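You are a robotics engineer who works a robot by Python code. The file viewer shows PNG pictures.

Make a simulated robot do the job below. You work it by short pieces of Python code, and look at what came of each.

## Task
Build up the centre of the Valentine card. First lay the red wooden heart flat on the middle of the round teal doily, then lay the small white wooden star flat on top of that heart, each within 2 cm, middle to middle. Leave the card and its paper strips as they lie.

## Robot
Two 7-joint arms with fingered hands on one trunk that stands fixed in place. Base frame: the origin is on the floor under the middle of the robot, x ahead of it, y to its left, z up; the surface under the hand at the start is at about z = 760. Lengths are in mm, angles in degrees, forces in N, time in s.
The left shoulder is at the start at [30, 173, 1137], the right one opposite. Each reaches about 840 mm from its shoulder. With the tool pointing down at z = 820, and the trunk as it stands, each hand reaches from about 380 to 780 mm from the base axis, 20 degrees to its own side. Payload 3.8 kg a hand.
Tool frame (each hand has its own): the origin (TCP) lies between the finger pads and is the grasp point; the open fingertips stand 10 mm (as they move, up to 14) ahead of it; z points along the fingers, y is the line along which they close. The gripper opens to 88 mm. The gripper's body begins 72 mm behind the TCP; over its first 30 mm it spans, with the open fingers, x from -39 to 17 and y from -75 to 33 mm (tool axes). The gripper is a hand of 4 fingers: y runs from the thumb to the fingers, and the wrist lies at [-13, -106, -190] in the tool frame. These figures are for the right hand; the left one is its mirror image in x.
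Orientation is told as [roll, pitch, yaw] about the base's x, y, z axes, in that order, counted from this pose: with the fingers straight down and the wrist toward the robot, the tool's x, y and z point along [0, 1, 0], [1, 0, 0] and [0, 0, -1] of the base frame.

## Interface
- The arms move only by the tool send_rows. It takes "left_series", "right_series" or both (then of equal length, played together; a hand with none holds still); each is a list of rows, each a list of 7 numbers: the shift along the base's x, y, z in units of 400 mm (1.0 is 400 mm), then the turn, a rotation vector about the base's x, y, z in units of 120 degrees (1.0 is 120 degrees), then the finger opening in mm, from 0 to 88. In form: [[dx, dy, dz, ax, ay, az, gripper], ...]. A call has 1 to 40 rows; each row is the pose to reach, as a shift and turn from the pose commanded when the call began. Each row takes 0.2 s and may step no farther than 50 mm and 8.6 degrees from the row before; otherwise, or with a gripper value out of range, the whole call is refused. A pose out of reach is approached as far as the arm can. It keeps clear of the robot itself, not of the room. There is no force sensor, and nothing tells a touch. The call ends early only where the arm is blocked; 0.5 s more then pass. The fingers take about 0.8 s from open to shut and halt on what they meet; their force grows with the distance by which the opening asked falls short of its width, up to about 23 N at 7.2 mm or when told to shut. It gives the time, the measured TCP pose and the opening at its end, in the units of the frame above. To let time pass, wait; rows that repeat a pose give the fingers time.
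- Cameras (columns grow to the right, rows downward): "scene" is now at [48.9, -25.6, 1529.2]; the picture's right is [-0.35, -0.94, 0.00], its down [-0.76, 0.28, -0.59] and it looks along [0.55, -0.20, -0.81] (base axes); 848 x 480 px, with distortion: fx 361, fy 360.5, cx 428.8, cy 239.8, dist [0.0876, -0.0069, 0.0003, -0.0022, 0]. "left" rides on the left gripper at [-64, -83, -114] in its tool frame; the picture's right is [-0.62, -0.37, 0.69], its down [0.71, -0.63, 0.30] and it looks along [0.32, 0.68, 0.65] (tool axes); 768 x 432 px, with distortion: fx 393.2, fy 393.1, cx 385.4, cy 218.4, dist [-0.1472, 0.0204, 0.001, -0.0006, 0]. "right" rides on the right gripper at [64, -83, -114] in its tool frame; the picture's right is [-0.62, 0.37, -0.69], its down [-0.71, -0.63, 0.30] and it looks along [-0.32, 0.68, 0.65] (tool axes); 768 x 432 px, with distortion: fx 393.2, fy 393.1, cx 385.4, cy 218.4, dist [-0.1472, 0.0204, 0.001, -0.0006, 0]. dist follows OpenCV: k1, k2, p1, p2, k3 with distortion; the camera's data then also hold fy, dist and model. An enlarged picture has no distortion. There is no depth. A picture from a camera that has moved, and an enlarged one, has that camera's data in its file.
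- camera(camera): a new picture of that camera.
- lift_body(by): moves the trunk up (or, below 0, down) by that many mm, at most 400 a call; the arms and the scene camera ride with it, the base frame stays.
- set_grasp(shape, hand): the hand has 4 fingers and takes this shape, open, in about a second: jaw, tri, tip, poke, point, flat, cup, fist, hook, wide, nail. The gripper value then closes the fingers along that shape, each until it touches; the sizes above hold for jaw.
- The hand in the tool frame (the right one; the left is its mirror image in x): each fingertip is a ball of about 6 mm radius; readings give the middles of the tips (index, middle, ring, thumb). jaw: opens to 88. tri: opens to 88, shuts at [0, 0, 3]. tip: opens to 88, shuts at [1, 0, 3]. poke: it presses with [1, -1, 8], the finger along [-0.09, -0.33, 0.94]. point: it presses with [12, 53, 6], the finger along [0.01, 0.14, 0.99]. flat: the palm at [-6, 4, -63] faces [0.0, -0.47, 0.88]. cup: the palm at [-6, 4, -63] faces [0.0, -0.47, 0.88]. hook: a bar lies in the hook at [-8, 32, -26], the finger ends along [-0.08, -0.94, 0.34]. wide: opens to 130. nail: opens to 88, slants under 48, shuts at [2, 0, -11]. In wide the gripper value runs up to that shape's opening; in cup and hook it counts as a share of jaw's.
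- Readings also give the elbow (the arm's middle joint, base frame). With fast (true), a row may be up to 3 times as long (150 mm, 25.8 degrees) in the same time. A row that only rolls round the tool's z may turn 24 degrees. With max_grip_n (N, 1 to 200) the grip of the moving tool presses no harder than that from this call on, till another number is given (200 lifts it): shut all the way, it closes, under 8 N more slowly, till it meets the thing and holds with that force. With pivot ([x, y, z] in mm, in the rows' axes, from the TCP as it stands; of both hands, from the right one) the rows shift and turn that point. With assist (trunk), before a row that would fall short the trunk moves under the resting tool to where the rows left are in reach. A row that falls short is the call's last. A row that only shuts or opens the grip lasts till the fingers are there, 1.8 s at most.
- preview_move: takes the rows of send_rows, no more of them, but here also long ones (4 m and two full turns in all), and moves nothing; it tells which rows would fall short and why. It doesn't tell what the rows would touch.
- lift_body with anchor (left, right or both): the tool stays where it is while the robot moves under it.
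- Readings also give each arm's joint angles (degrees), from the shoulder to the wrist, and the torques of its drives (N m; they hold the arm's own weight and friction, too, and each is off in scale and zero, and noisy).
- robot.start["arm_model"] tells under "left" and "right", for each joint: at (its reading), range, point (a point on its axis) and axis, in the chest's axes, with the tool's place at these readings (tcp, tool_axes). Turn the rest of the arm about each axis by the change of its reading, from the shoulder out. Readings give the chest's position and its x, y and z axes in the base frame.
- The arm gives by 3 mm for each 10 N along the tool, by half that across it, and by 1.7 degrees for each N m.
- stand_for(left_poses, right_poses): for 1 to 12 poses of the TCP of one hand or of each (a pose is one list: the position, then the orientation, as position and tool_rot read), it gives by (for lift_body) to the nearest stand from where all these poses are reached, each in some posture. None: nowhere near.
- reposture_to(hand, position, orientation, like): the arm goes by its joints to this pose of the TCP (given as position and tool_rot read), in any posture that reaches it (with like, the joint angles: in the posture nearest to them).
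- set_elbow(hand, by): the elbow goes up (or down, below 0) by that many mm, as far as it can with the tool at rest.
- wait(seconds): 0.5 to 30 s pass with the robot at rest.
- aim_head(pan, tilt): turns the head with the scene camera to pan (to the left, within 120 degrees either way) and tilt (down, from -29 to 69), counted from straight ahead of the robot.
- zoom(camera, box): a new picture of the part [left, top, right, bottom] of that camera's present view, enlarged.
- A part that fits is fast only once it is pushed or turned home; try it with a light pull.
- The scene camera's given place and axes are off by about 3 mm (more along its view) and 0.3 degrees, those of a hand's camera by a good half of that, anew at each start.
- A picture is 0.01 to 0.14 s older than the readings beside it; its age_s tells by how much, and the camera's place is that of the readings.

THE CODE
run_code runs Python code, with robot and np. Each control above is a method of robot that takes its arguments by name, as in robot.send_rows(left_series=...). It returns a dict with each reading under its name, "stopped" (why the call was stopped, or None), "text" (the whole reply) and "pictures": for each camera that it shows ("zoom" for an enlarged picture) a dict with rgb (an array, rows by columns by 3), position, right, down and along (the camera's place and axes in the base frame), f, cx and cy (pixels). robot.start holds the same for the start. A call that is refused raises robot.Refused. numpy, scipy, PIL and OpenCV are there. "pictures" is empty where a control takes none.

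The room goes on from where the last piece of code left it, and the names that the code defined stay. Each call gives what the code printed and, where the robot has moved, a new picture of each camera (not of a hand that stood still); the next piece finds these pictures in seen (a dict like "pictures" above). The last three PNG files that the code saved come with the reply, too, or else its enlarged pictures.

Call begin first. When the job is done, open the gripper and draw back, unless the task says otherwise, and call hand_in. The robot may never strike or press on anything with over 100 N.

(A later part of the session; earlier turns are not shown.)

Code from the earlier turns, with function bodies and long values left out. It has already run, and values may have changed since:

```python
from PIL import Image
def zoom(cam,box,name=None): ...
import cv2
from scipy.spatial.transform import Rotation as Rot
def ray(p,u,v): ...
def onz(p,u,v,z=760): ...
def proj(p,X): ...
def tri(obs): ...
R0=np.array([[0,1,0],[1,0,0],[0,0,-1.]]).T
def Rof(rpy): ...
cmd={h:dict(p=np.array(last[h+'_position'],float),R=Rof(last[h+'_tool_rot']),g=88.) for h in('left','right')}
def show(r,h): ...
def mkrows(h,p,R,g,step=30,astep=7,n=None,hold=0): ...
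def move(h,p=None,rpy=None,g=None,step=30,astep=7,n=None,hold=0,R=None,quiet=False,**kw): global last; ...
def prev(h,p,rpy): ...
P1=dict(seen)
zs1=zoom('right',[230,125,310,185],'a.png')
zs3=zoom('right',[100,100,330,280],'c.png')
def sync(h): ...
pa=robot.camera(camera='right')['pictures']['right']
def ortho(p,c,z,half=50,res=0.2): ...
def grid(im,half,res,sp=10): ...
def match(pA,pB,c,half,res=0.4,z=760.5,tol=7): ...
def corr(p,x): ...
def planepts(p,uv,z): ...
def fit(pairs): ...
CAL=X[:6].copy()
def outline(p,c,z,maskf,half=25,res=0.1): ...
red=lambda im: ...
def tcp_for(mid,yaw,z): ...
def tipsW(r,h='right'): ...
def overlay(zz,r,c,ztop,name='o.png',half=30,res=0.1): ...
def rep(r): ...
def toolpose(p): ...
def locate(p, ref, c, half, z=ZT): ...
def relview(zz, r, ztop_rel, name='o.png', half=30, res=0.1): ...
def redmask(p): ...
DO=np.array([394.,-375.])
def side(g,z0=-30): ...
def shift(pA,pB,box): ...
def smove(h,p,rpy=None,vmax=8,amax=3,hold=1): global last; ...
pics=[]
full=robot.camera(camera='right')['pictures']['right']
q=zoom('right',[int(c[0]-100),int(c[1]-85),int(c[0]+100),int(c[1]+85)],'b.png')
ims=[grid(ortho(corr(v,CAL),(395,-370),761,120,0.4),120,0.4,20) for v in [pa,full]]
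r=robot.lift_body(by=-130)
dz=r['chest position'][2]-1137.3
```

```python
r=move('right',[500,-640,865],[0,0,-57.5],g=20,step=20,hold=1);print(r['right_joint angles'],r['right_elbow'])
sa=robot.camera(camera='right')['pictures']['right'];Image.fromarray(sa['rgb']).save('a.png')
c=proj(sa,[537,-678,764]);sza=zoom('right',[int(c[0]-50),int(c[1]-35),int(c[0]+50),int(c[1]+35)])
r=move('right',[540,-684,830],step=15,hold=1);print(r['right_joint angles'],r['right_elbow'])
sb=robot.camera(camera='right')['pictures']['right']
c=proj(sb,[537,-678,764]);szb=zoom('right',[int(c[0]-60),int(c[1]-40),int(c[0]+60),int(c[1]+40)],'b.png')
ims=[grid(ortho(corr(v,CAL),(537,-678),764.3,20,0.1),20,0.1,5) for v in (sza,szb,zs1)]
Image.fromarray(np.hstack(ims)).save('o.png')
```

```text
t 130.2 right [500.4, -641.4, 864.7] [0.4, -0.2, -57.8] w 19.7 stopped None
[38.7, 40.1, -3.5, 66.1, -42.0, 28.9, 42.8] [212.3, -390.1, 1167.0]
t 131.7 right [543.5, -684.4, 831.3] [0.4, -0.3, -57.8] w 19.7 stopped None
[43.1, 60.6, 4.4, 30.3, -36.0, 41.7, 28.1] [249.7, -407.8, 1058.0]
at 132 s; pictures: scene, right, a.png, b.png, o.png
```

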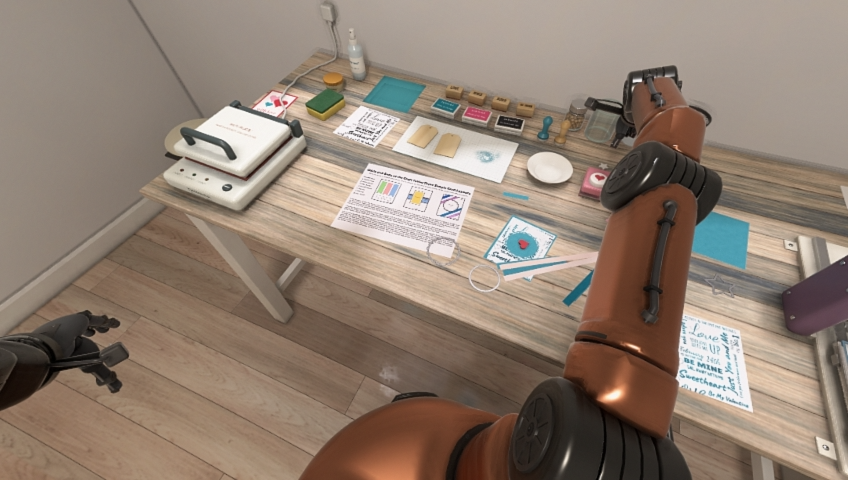

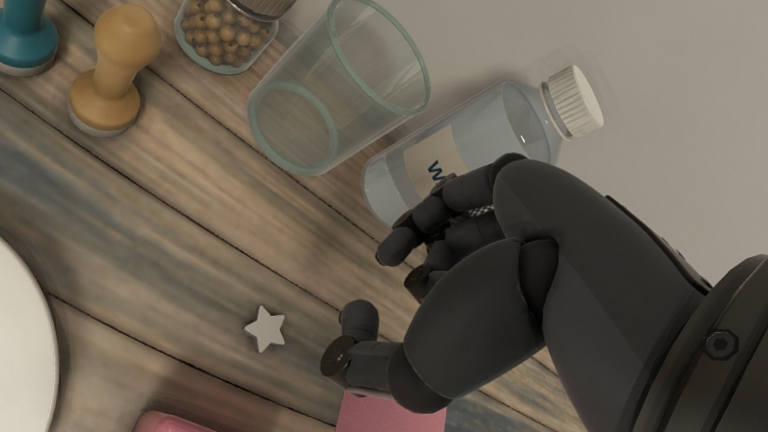

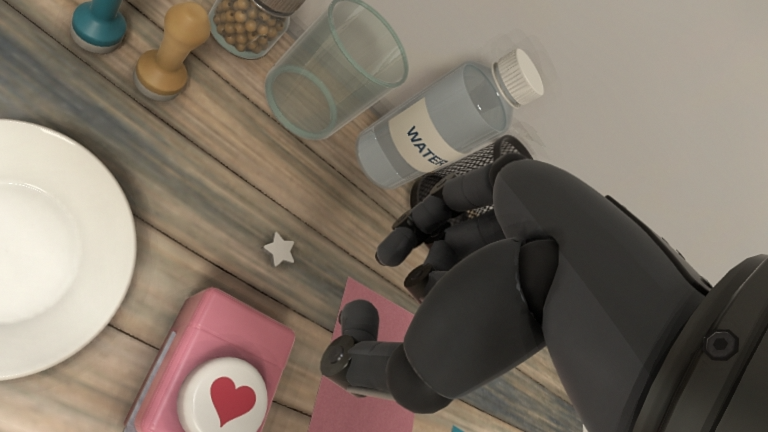

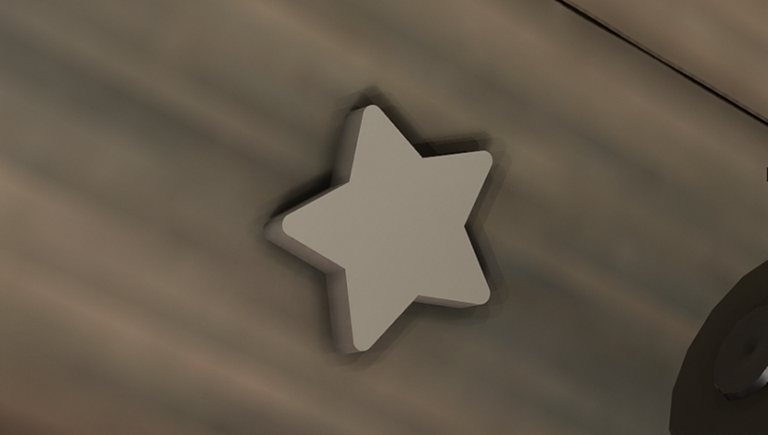

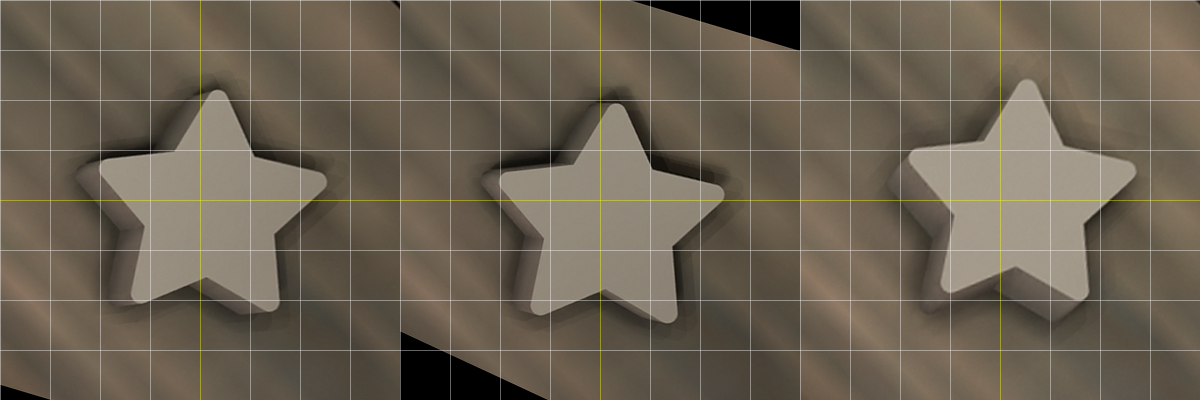

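```python
Cc=lambda v:corr(v,CAL)
a1,e=tri([(Cc(sa),210,288),(Cc(sb),149,411),(Cc(zs3),393,103)]);print(a1,e)
a2,e=tri([(Cc(sa),295,335),(Cc(zs3),505,222)]);print(a2,e)
print('button',tri([(Cc(sa),221,427),(Cc(zs3),340,247)]))
print('seam',tri([(Cc(sa),189,323),(Cc(zs3),345,133)]))
SY=-57.5;Rs=Rof([0,0,SY]);SM=np.array([538.5,-677.1]);T=tcp_for(SM,SY,756);print(T)
for a in (a1,a2): print('in tool frame',Rs.T@(a-T))
for z in (775,785,795): print(z,[Rs.T@(onz(Cc(sa),*uv,z)-T) for uv in [(210,288),(250,307),(293,331)]])
```

```text
[ 524.4 -614.5  793. ] [np.float64(1.549724938252707), np.float64(3.137740120107937), np.float64(2.001654090811177)]
[ 486.6 -649.6  797.5] [np.float64(0.642538457989441), np.float64(0.6425384579892712)]
button (array([ 465.7, -594. ,  810.2]), [np.float64(0.7002651591248715), np.float64(0.7002651591246996)])
seam (array([ 510.4, -601.5,  792.4]), [np.float64(0.6844368454763542), np.float64(0.6844368454762524)])
[ 536.8 -678.2  756. ]
in tool frame [ 23.8 -60.4 -37. ]
in tool frame [-27.  -51.1 -41.5]
775 [array([ 19.3, -53.6, -19. ]), array([ -4.4, -46.7, -19. ]), array([-33.9, -40.6, -19. ])]
785 [array([ 21. , -57.4, -29. ]), array([ -1.6, -50.9, -29. ]), array([-29.7, -45.1, -29. ])]
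795 [array([ 22.6, -61.3, -39. ]), array([  1.2, -55.1, -39. ]), array([-25.5, -49.6, -39. ])]
at 132 s; pictures: none, as the robot has not moved
```

```python
p=T.copy()+np.array([-1.5,0,0]);p[2]=805
r=smove('right',p.copy(),vmax=8);rep(r)
p[2]=785
r=smove('right',p.copy(),vmax=6);rep(r);print(r['right_joint angles'])
zz=zoom('right',[270,230,430,432],'a.png')
relview(zz,r,764.3-toolpose(zz)[0][2])
```

```text
[ 535.3 -678.2  805. ] [536.6, -678.2, 804.1] [0.4, -0.3, -57.9] 19.7 [3.0, 16.8, -9.6] [2.4, -15.8, -10.6] [-4.06, -18.38, 0.6, -4.78, -0.23, -0.52, 0.07]
[ 535.3 -678.2  785. ] [536.2, -678.8, 783.5] [0.4, -0.1, -57.8] 19.7 [3.0, 16.8, -9.6] [2.4, -15.8, -10.6] [-4.01, -17.74, 0.61, -5.31, -0.18, -0.51, 0.1]
[43.4, 61.1, 1.1, 38.1, -37.4, 33.7, 33.4]
tool [ 538.  -678.8  782.4] mid [ 540.5 -677.8  792.6]
at 135 s; pictures: scene, right, a.png, o.png
```

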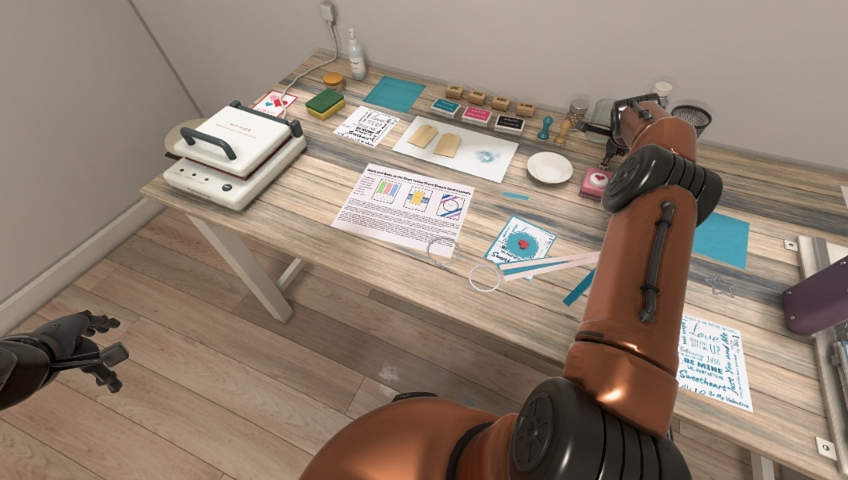

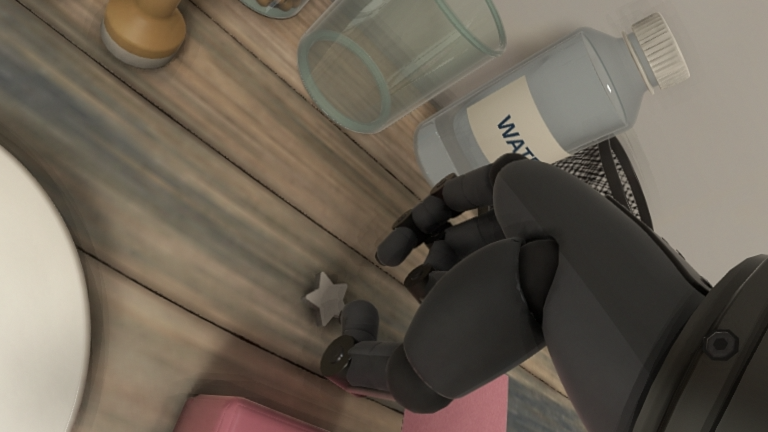

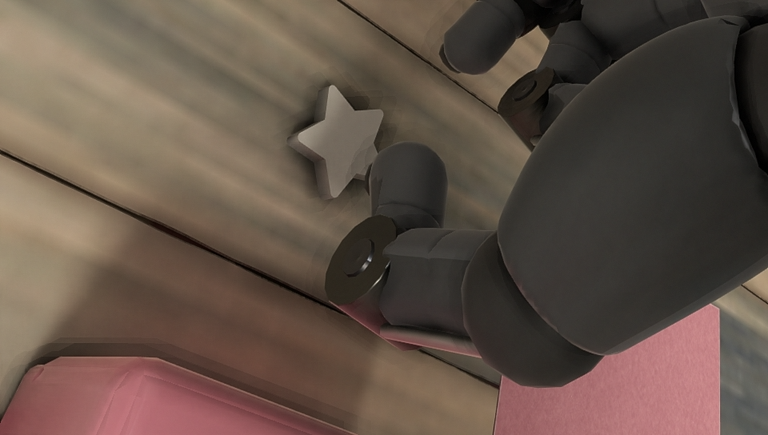

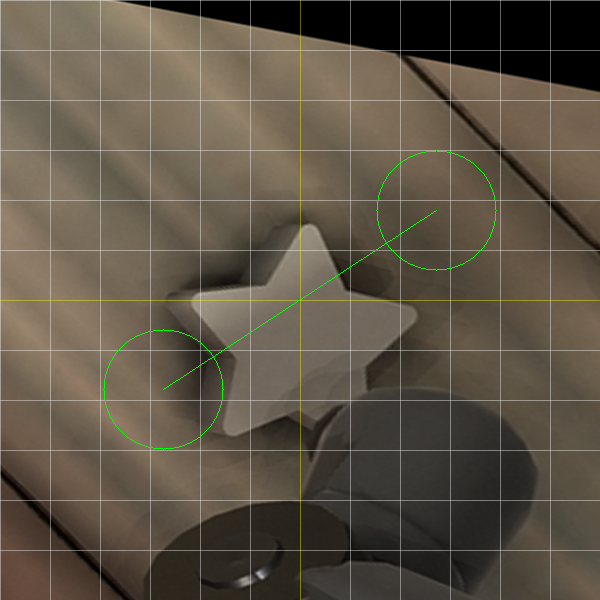

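```python
p[:2]+=np.array([-0.8,1.7]);p[2]=772
r=smove('right',p.copy(),vmax=5);rep(r)
p[2]=763
r=smove('right',p.copy(),vmax=4,hold=2);rep(r)
zz=zoom('right',[290,210,450,370],'a.png')
relview(zz,r,764.3-toolpose(zz)[0][2],half=24,res=0.08)
```

```text
[ 534.5 -676.5  772. ] [534.8, -677.3, 771.0] [0.4, -0.1, -58.0] 19.7 [3.0, 16.8, -9.6] [2.4, -15.8, -10.6] [-3.83, -18.18, 0.6, -4.78, -0.29, -0.56, 0.08]
[ 534.5 -676.5  763. ] [534.4, -678.2, 762.8] [0.3, -0.2, -57.9] 19.7 [3.0, 16.8, -9.6] [2.4, -15.8, -10.6] [-3.73, -18.25, 0.68, -4.93, -0.17, -0.49, 0.06]
tool [ 537.  -677.   762.3] mid [ 539.5 -676.   772.4]
at 137 s; pictures: scene, right, a.png, o.png
```

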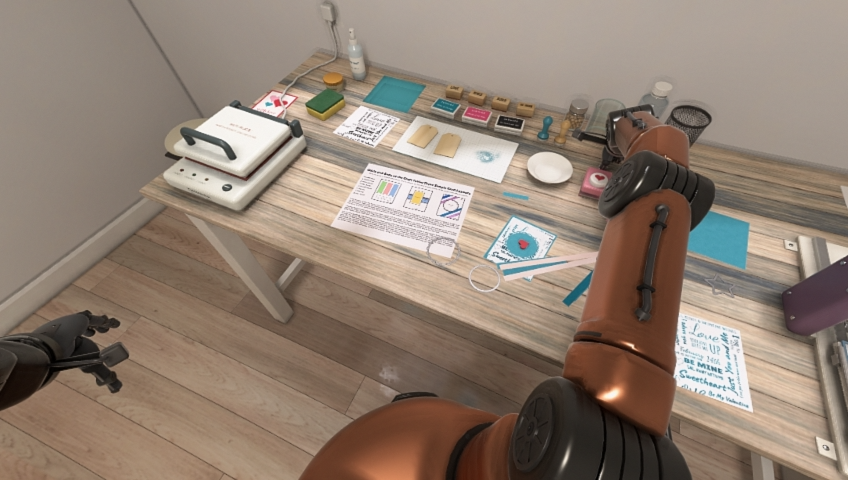

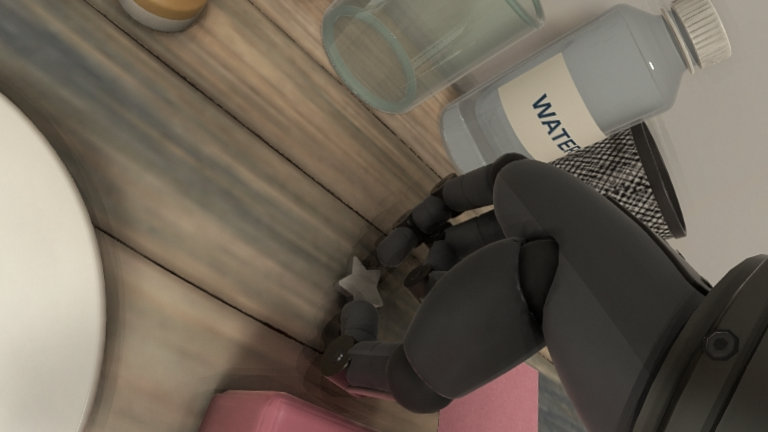

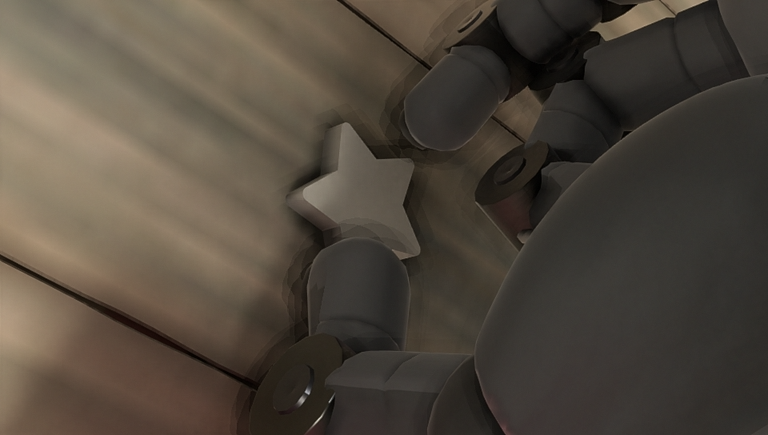

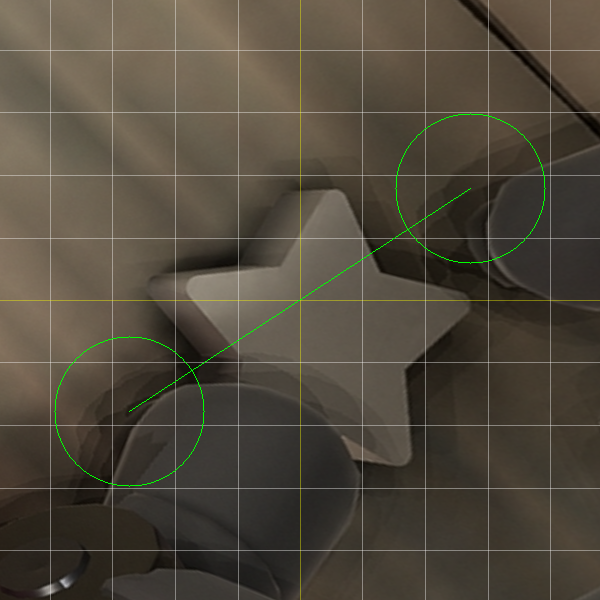

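```python
pics=[(r,zz)]
IB=(430,55,510,135);TB=(320,262,400,380)
def hloc(q,ref):
    # vertical step from how far the plank seam and star tip move is noisy; use dense ECC on the table plane
    c=(548,-645);half=28;res=0.15
    rf=corr(ref,CAL);A=cv2.cvtColor(ortho(rf,c,760.3,half,res),cv2.COLOR_RGB2GRAY).astype(np.float32)
    return None
for z in [759,757.5,756.7,756,755.3]:
    p[2]=z
    r=move('right',p.copy(),hold=2,quiet=True);rep(r)
    q=zoom('right',[290,210,450,370],'a.png');pics.append((r,q))
    a,b=shift(pics[0][1],q,IB),shift(pics[0][1],q,TB)
    print(toolpose(q)[0],a,b,'star',shift(pics[-2][1],q,(325,125,410,215)))
    if max(np.abs(a).max(),np.abs(b).max())>1.0: break
relview(q,r,9,half=24,res=0.08)
```

```text
[ 534.5 -676.5  759. ] [536.0, -676.9, 757.7] [0.5, -0.2, -57.9] 19.7 [3.0, 16.8, -9.6] [2.4, -15.8, -10.6] [-3.4, -17.71, 0.57, -4.73, -0.21, -0.52, 0.03]
[ 537.2 -677.6  757. ] (0.2, 0.2) (0.0, 0.0) star (12.0, -4.6)
[ 534.5 -676.5  757.5] [536.8, -677.8, 755.9] [0.3, -0.1, -57.8] 19.7 [3.0, 16.8, -9.6] [2.4, -15.8, -10.6] [-3.49, -17.74, 0.33, -4.88, -0.22, -0.49, 0.04]
[ 537.4 -677.2  755.4] (0.3, 0.3) (0.0, 0.0) star (7.1, -0.5)
[ 534.5 -676.5  756.7] [537.0, -678.0, 755.7] [0.3, -0.1, -57.8] 19.8 [3.0, 16.8, -9.6] [2.4, -15.8, -10.6] [-3.29, -17.5, 0.58, -4.5, -0.18, -0.45, 0.05]
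[ 537.6 -677.5  755.1] (0.5, 0.4) (0.0, 0.0) star (0.7, 1.0)
[ 534.5 -676.5  756. ] [537.2, -678.0, 755.6] [0.3, -0.1, -57.8] 19.6 [3.0, 16.8, -9.6] [2.4, -15.8, -10.6] [-3.5, -17.47, 0.47, -4.51, -0.16, -0.38, 0.05]
[ 537.8 -677.4  755.1] (2.4, 2.4) (-0.3, -0.0) star (1.0, 1.5)
tool [ 537.8 -677.4  755.1] mid [ 540.3 -676.4  765.2]
at 140 s; pictures: scene, right, a.png, o.png
```

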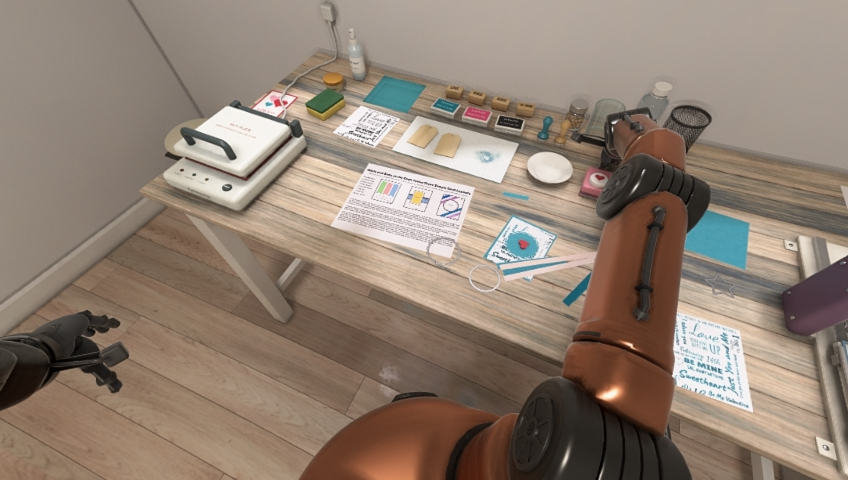

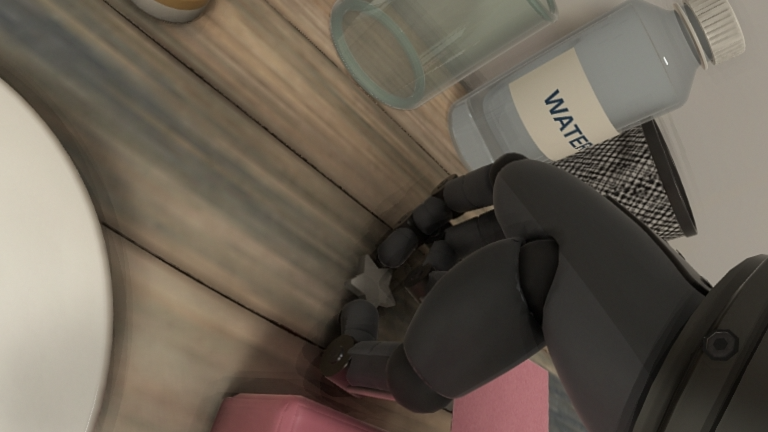

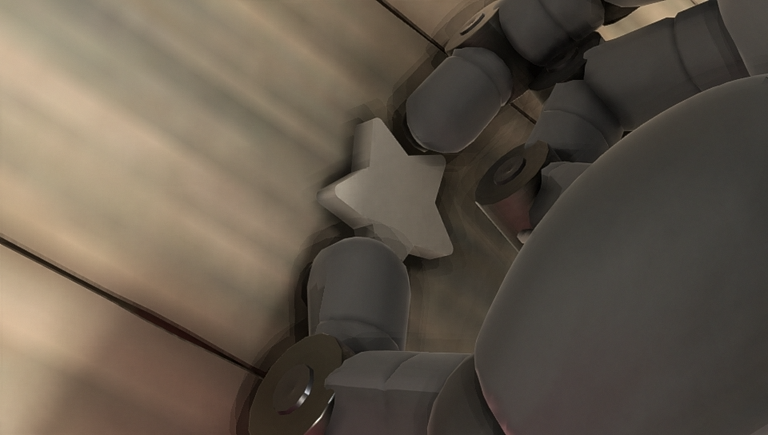

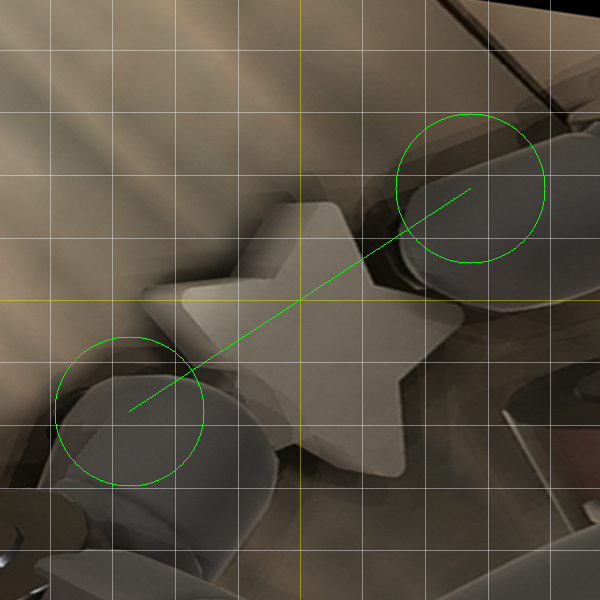

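```python
p[2]=757.1
r=move('right',p.copy(),hold=1,quiet=True);rep(r)
r=move('right',g=0,hold=3,quiet=True,max_grip_n=3);rep(r)
r=robot.wait(seconds=1.0);rep(r)
q2=zoom('right',[290,210,450,370],'b.png')
```

```text
[ 534.5 -676.5  757.1] [537.2, -678.0, 755.6] [0.3, -0.1, -57.8] 19.6 [3.0, 16.8, -9.6] [2.4, -15.8, -10.6] [-3.51, -17.17, 0.36, -4.76, -0.22, -0.39, 0.02]
[ 534.5 -676.5  757.1] [535.2, -677.6, 755.3] [0.3, -0.1, -57.8] 16.3 [3.9, 13.2, -11.4] [1.6, -14.2, -12.2] [-3.62, -17.61, 0.32, -4.83, -0.2, -0.5, 0.04]
[ 534.5 -676.5  757.1] [535.3, -677.6, 755.3] [0.3, -0.1, -57.8] 16.3 [3.9, 13.2, -11.4] [1.6, -14.2, -12.2] [-3.89, -17.64, 0.54, -4.91, -0.2, -0.51, 0.05]
at 143 s; pictures: scene, right, b.png
```

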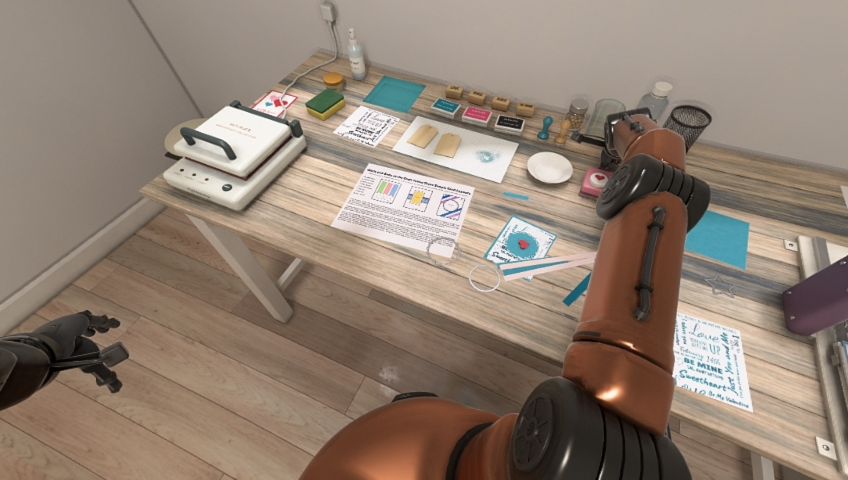

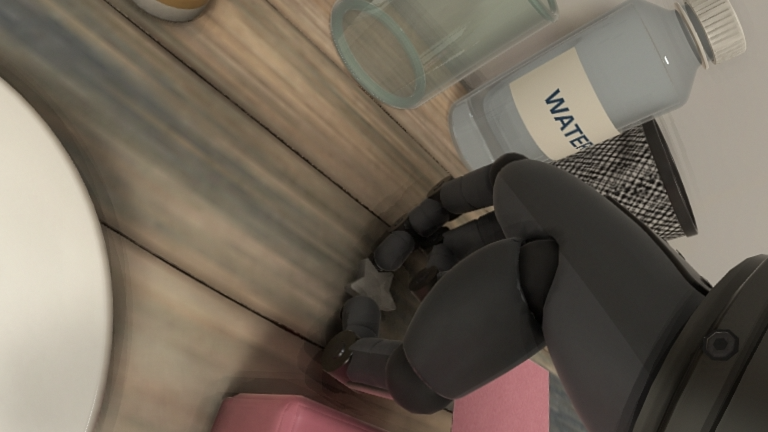

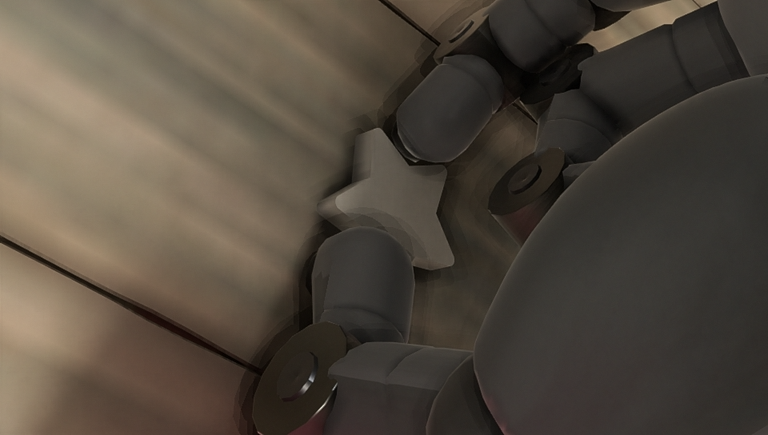

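```python
def bright(a): return (255*(a/255.)**0.7).astype(np.uint8)
ims=[q2['rgb'][:,240:560]]
for z in [757.7,758.3,759.0]:
    p[2]=z
    r=move('right',p.copy(),hold=4,quiet=True);rep(r)
    q=zoom('right',[290,210,450,370]);ims.append(q['rgb'][:,240:560])
Image.fromarray(bright(np.hstack(ims))).save('a.png')
q=zoom('right',[335,235,425,325]);Image.fromarray(bright(q['rgb'])).save('b.png')
```

```text
[ 534.5 -676.5  757.7] [536.6, -678.0, 756.0] [0.3, -0.1, -57.8] 12.3 [2.0, 11.1, -10.8] [2.2, -13.0, -12.2] [-3.43, -18.11, 0.91, -4.57, -0.17, -0.45, 0.03]
[ 534.5 -676.5  758.3] [535.8, -677.7, 755.9] [0.3, -0.1, -57.8] 11.6 [2.5, 11.4, -10.9] [2.2, -13.0, -12.2] [-3.59, -17.78, 0.57, -4.72, -0.22, -0.51, 0.04]
[ 534.5 -676.5  759. ] [535.6, -676.9, 756.1] [0.3, -0.1, -57.8] 11.6 [2.5, 11.4, -10.9] [2.2, -13.0, -12.2] [-3.61, -17.84, 0.72, -5.02, -0.13, -0.5, 0.06]
at 146 s; pictures: scene, right, a.png, b.png
```

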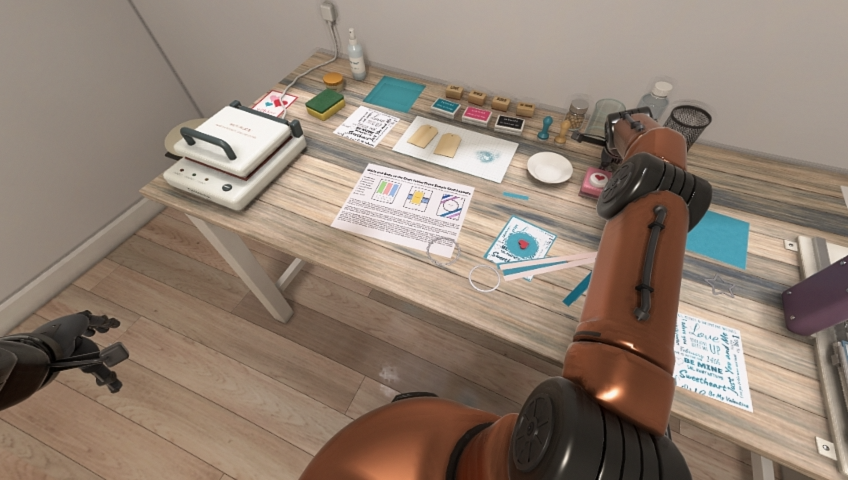

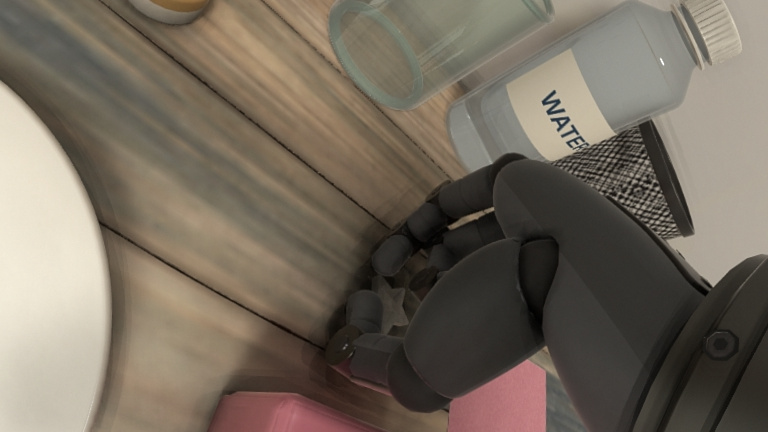

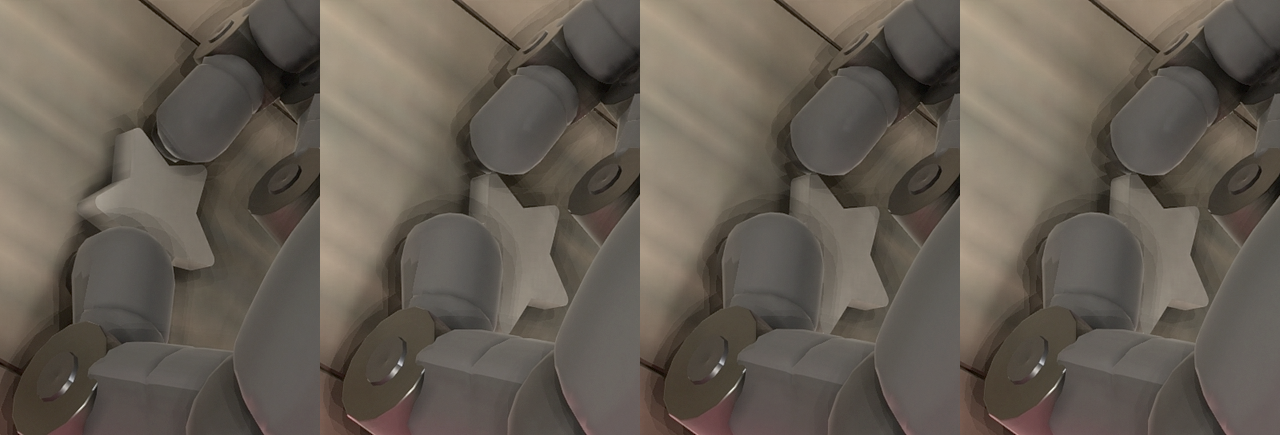

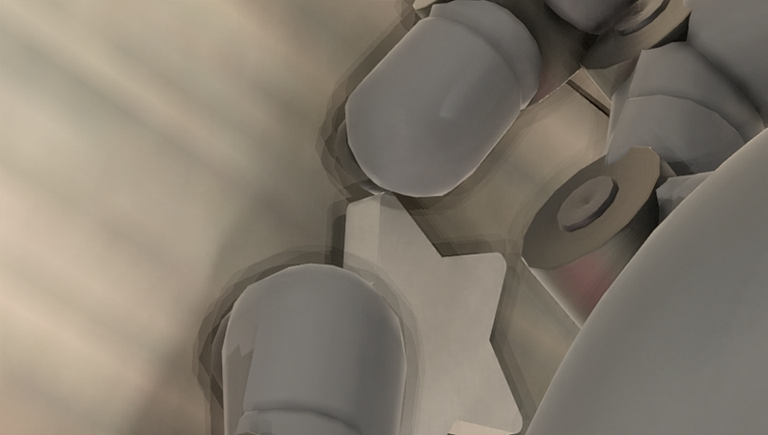

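```python
r=move('right',g=19,hold=1,quiet=True);rep(r)
p[2]=772;r=smove('right',p.copy(),vmax=4)
p[2]=815;r=smove('right',p.copy(),vmax=10)
r=smove('right',[520,-665,830],vmax=8,hold=2);rep(r)
sa=robot.camera(camera='right')['pictures']['right']
c=proj(sa,[530,-680,764]);sza=zoom('right',[int(c[0]-60),int(c[1]-40),int(c[0]+60),int(c[1]+40)])
Image.fromarray(bright(grid(ortho(corr(sza,CAL),(530,-680),764.3,24,0.08),24,0.08,5))).save('o.png')
Image.fromarray(np.hstack([grid(ortho(corr(v,CAL),(500,-660),760.3,120,0.4),120,0.4,20) for v in (P1['right'],sa)])).save('o2.png')
```

```text
[ 534.5 -676.5  759. ] [535.6, -676.9, 756.1] [0.3, -0.1, -57.8] 19.7 [2.5, 15.6, -10.6] [2.1, -16.2, -11.6] [-3.42, -17.47, 0.67, -5.15, -0.22, -0.5, 0.04]
[ 520. -665.  830.] [521.6, -666.9, 828.9] [0.3, -0.1, -57.8] 19.8 [2.5, 15.6, -10.6] [2.1, -16.2, -11.6] [-2.75, -17.41, 0.93, -5.08, -0.14, -0.4, 0.03]
at 152 s; pictures: scene, right, o.png, o2.png
```

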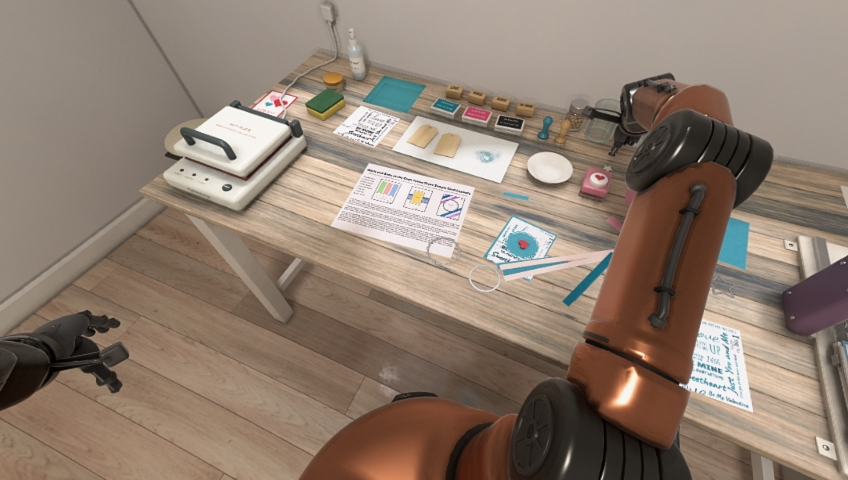

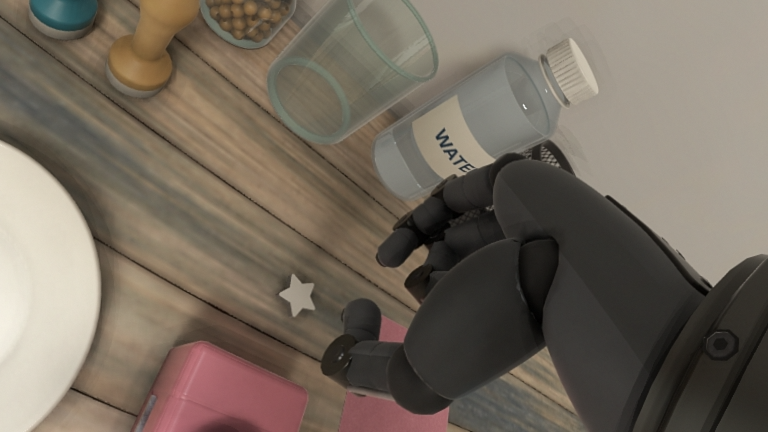

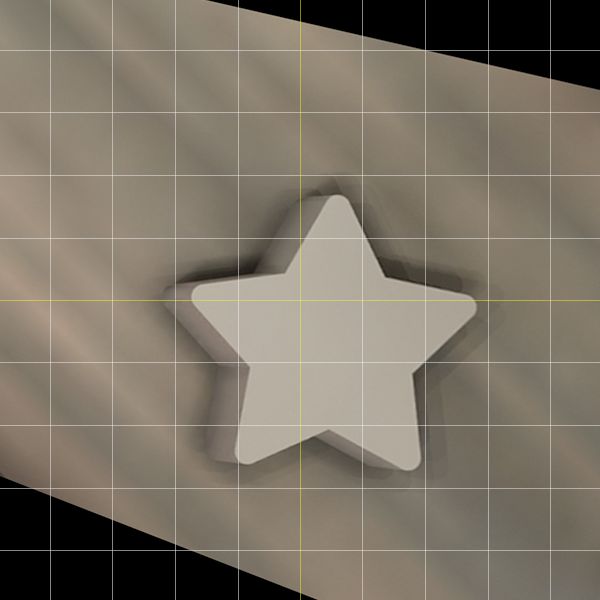

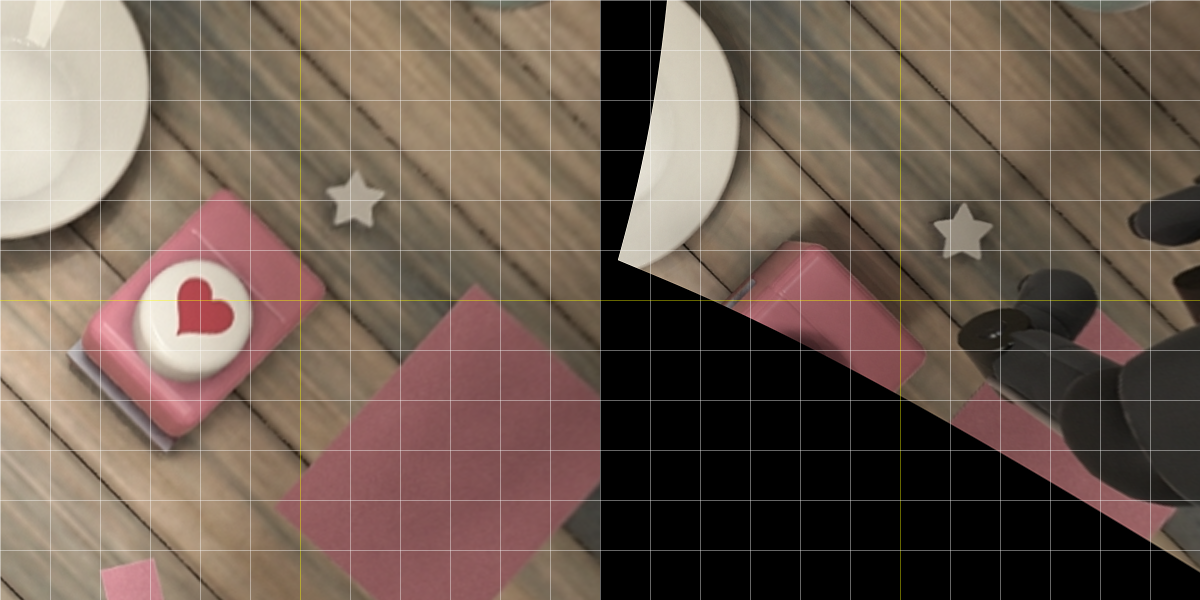

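```python
Lp=np.array([400,200,1020.]);d=Lp-np.array(seen['scene']['position']);d/=np.linalg.norm(d)
a=np.array([0,1,0.]);ax=np.cross(a,d);ang=np.arccos(a@d)
RL=Rot.from_rotvec(ax/np.linalg.norm(ax)*ang).as_matrix()@R0
RL=Rot.from_rotvec(d*np.radians(-25)).as_matrix()@RL
for angy in (60,45,35):
    R2=RL@Rot.from_rotvec([0,-angy,0],degrees=True).as_matrix()
    print(angy,R2[:,2]@(-d),Lp+R2@np.array([13,-106,-190]))
    print(robot.preview_move(left_series=mkrows('left',Lp,R2,88))['text'][:200])
```

```text
60 0.8660254037844385 [420.7 371.1 886.6]
every row is in reach
left fingertips at the last pose, as now bent (base frame): [[435.0, 188.0, 1051.0], [439.0, 179.0, 1042.0], [446.0, 174.0, 1030.0], [360.0, 214.0, 992.0]]
45 0.7071067811865475 [402.1 396.3 925.3]
every row is in reach
left fingertips at the last pose, as now bent (base frame): [[435.0, 187.0, 1051.0], [441.0, 180.0, 1040.0], [449.0, 179.0, 1028.0], [360.0, 214.0, 992.0]]
35 0.573576436351046 [386.4 406.8 952.6]
every row is in reach
left fingertips at the last pose, as now bent (base frame): [[434.0, 186.0, 1051.0], [442.0, 181.0, 1040.0], [451.0, 183.0, 1028.0], [360.0, 214.0, 991.0]]
at 152 s; pictures: scene
```

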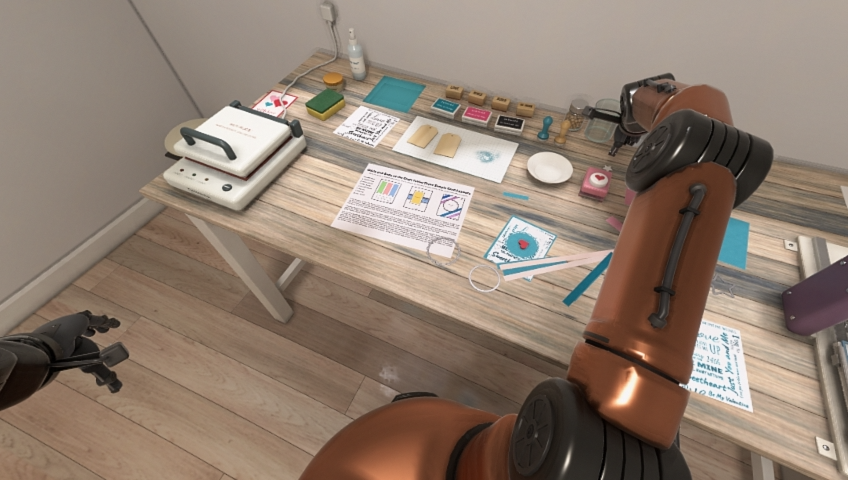

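```python
R2=RL@Rot.from_rotvec([0,-48,0],degrees=True).as_matrix()
r=move('left',Lp,R=R2);print(r['left_elbow'])
robot.set_grasp(shape='nail',hand='left')
r=move('left',g=17,hold=1)
sc=robot.camera(camera='scene')['pictures']['scene']
u=proj(sc,Lp+R2@np.array([-2,0,-5]))
z=zoom('scene',[int(u[0]-32),int(u[1]-24),int(u[0]+32),int(u[1]+24)])
Image.fromarray(bright(z['rgb'])).save('a.png')
Rm=Rof(r['left_tool_rot']);pm=np.array(r['left_position'])
res=0.06;ys=np.arange(-30,30,res);xs=np.arange(-20,15,res)
Y,Xx=np.meshgrid(ys,xs);W=pm+Y[...,None]*Rm[:,1]+Xx[...,None]*Rm[:,0]-4.5*Rm[:,2]-z['position']
uu=(z['f']*(W@z['right'])/(W@z['along'])+z['cx']).astype(np.float32);vv=(z['f']*(W@z['down'])/(W@z['along'])+z['cy']).astype(np.float32)
im=bright(cv2.remap(np.ascontiguousarray(z['rgb']),uu,vv,cv2.INTER_CUBIC))
for k in range(0,60,5): im[:,int(k/res)]=(im[:,int(k/res)]*0.7+76).astype(np.uint8)
for k in range(0,35,5): im[int(k/res)]=(im[int(k/res)]*0.7+76).astype(np.uint8)
Image.fromarray(im).save('b.png')
```

```text
t 157.3 left [399.0, 200.4, 1019.7] [-101.8, -33.7, -19.9] w 87.7 stopped None
[138.4, 478.5, 1026.8]
t 160.2 left [399.4, 200.3, 1019.3] [-101.9, -33.5, -19.9] w 16.8 stopped None
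at 160 s; pictures: scene, left, a.png, b.png
```

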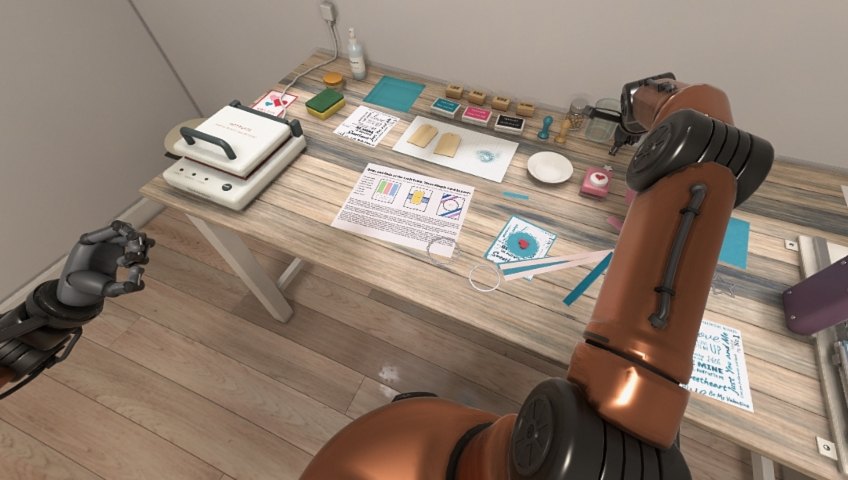

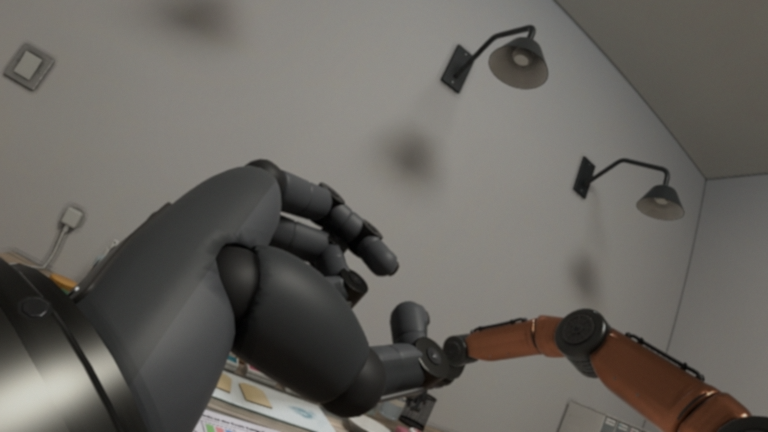

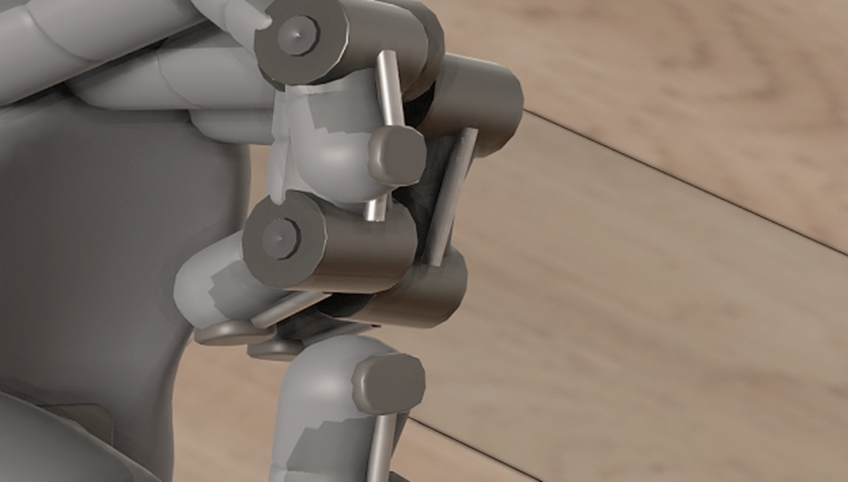

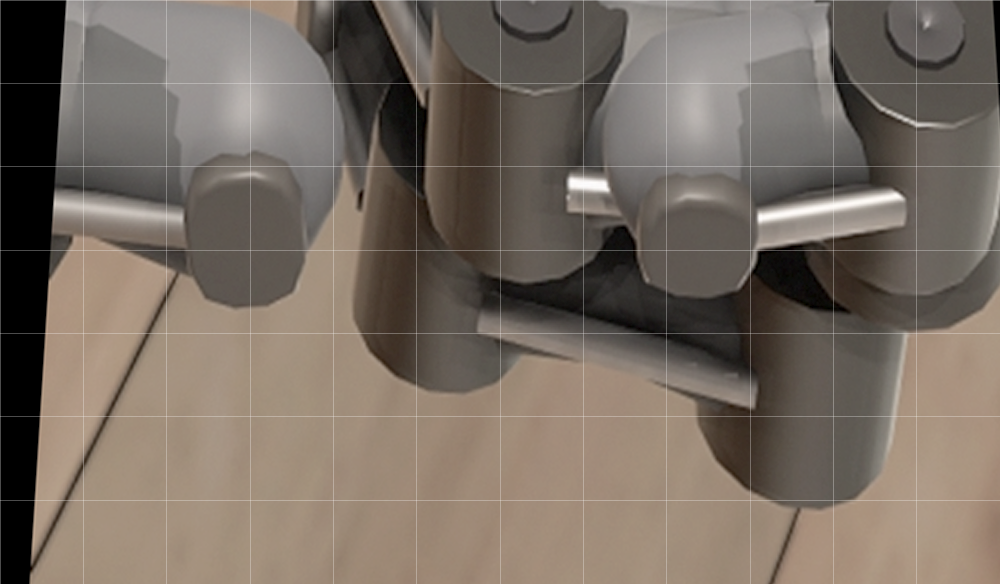

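```python
r=move('left',[380,320,900],[0,0,10],g=40)
SY=-38.4;SM=np.array([525.7,-681.9]);T=tcp_for(SM,SY,756);print(T)
prev('right',T,[0,0,SY])
p=T+np.array([-1,0.8,0]);p[2]=825
r=move('right',p.copy(),[0,0,SY],g=23,step=8,astep=4);print(r['right_joint angles'])
p[2]=797
r=smove('right',p.copy(),vmax=8,hold=2);rep(r)
zz=zoom('right',[270,230,430,432],'a.png')
relview(zz,r,764.3-toolpose(zz)[0][2],half=24,res=0.08)
tp,Rt=toolpose(zz)
print('punch corners in tool frame',Rt.T@(a1-tp),Rt.T@(a2-tp))
```

```text
t 164.1 left [379.2, 320.4, 897.6] [0.1, 0.1, 9.9] w 39.8 stopped None
[ 524.5 -683.5  756. ]
every row is in reach
right fingertips at the last pose, as now bent (base frame): [[539.0, -693.0, 765.0], [519.0, -688.0, 795.0], [508.0, -697.0, 802.0], [514.0, -673.0, 767.0]]
t 165.6 right [525.1, -683.1, 823.6] [0.0, 0.0, -38.6] w 23.1 stopped None
[52.5, 56.3, 18.0, 39.7, -31.2, 35.6, 1.1]
[ 523.5 -682.7  797. ] [525.1, -684.1, 796.1] [0.1, 0.0, -38.7] 23.1 [1.6, 17.9, -9.7] [1.2, -17.8, -12.3] [-3.3, -18.69, 1.79, -4.54, -0.09, -0.56, 0.04]
tool [ 526.4 -684.2  796.1] mid [ 527.3 -683.2  807.1]
punch corners in tool frame [ 53.2 -45.2   3.2] [  2.1 -52.7  -1.4]
at 167 s; pictures: scene, right, left, a.png, o.png
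```

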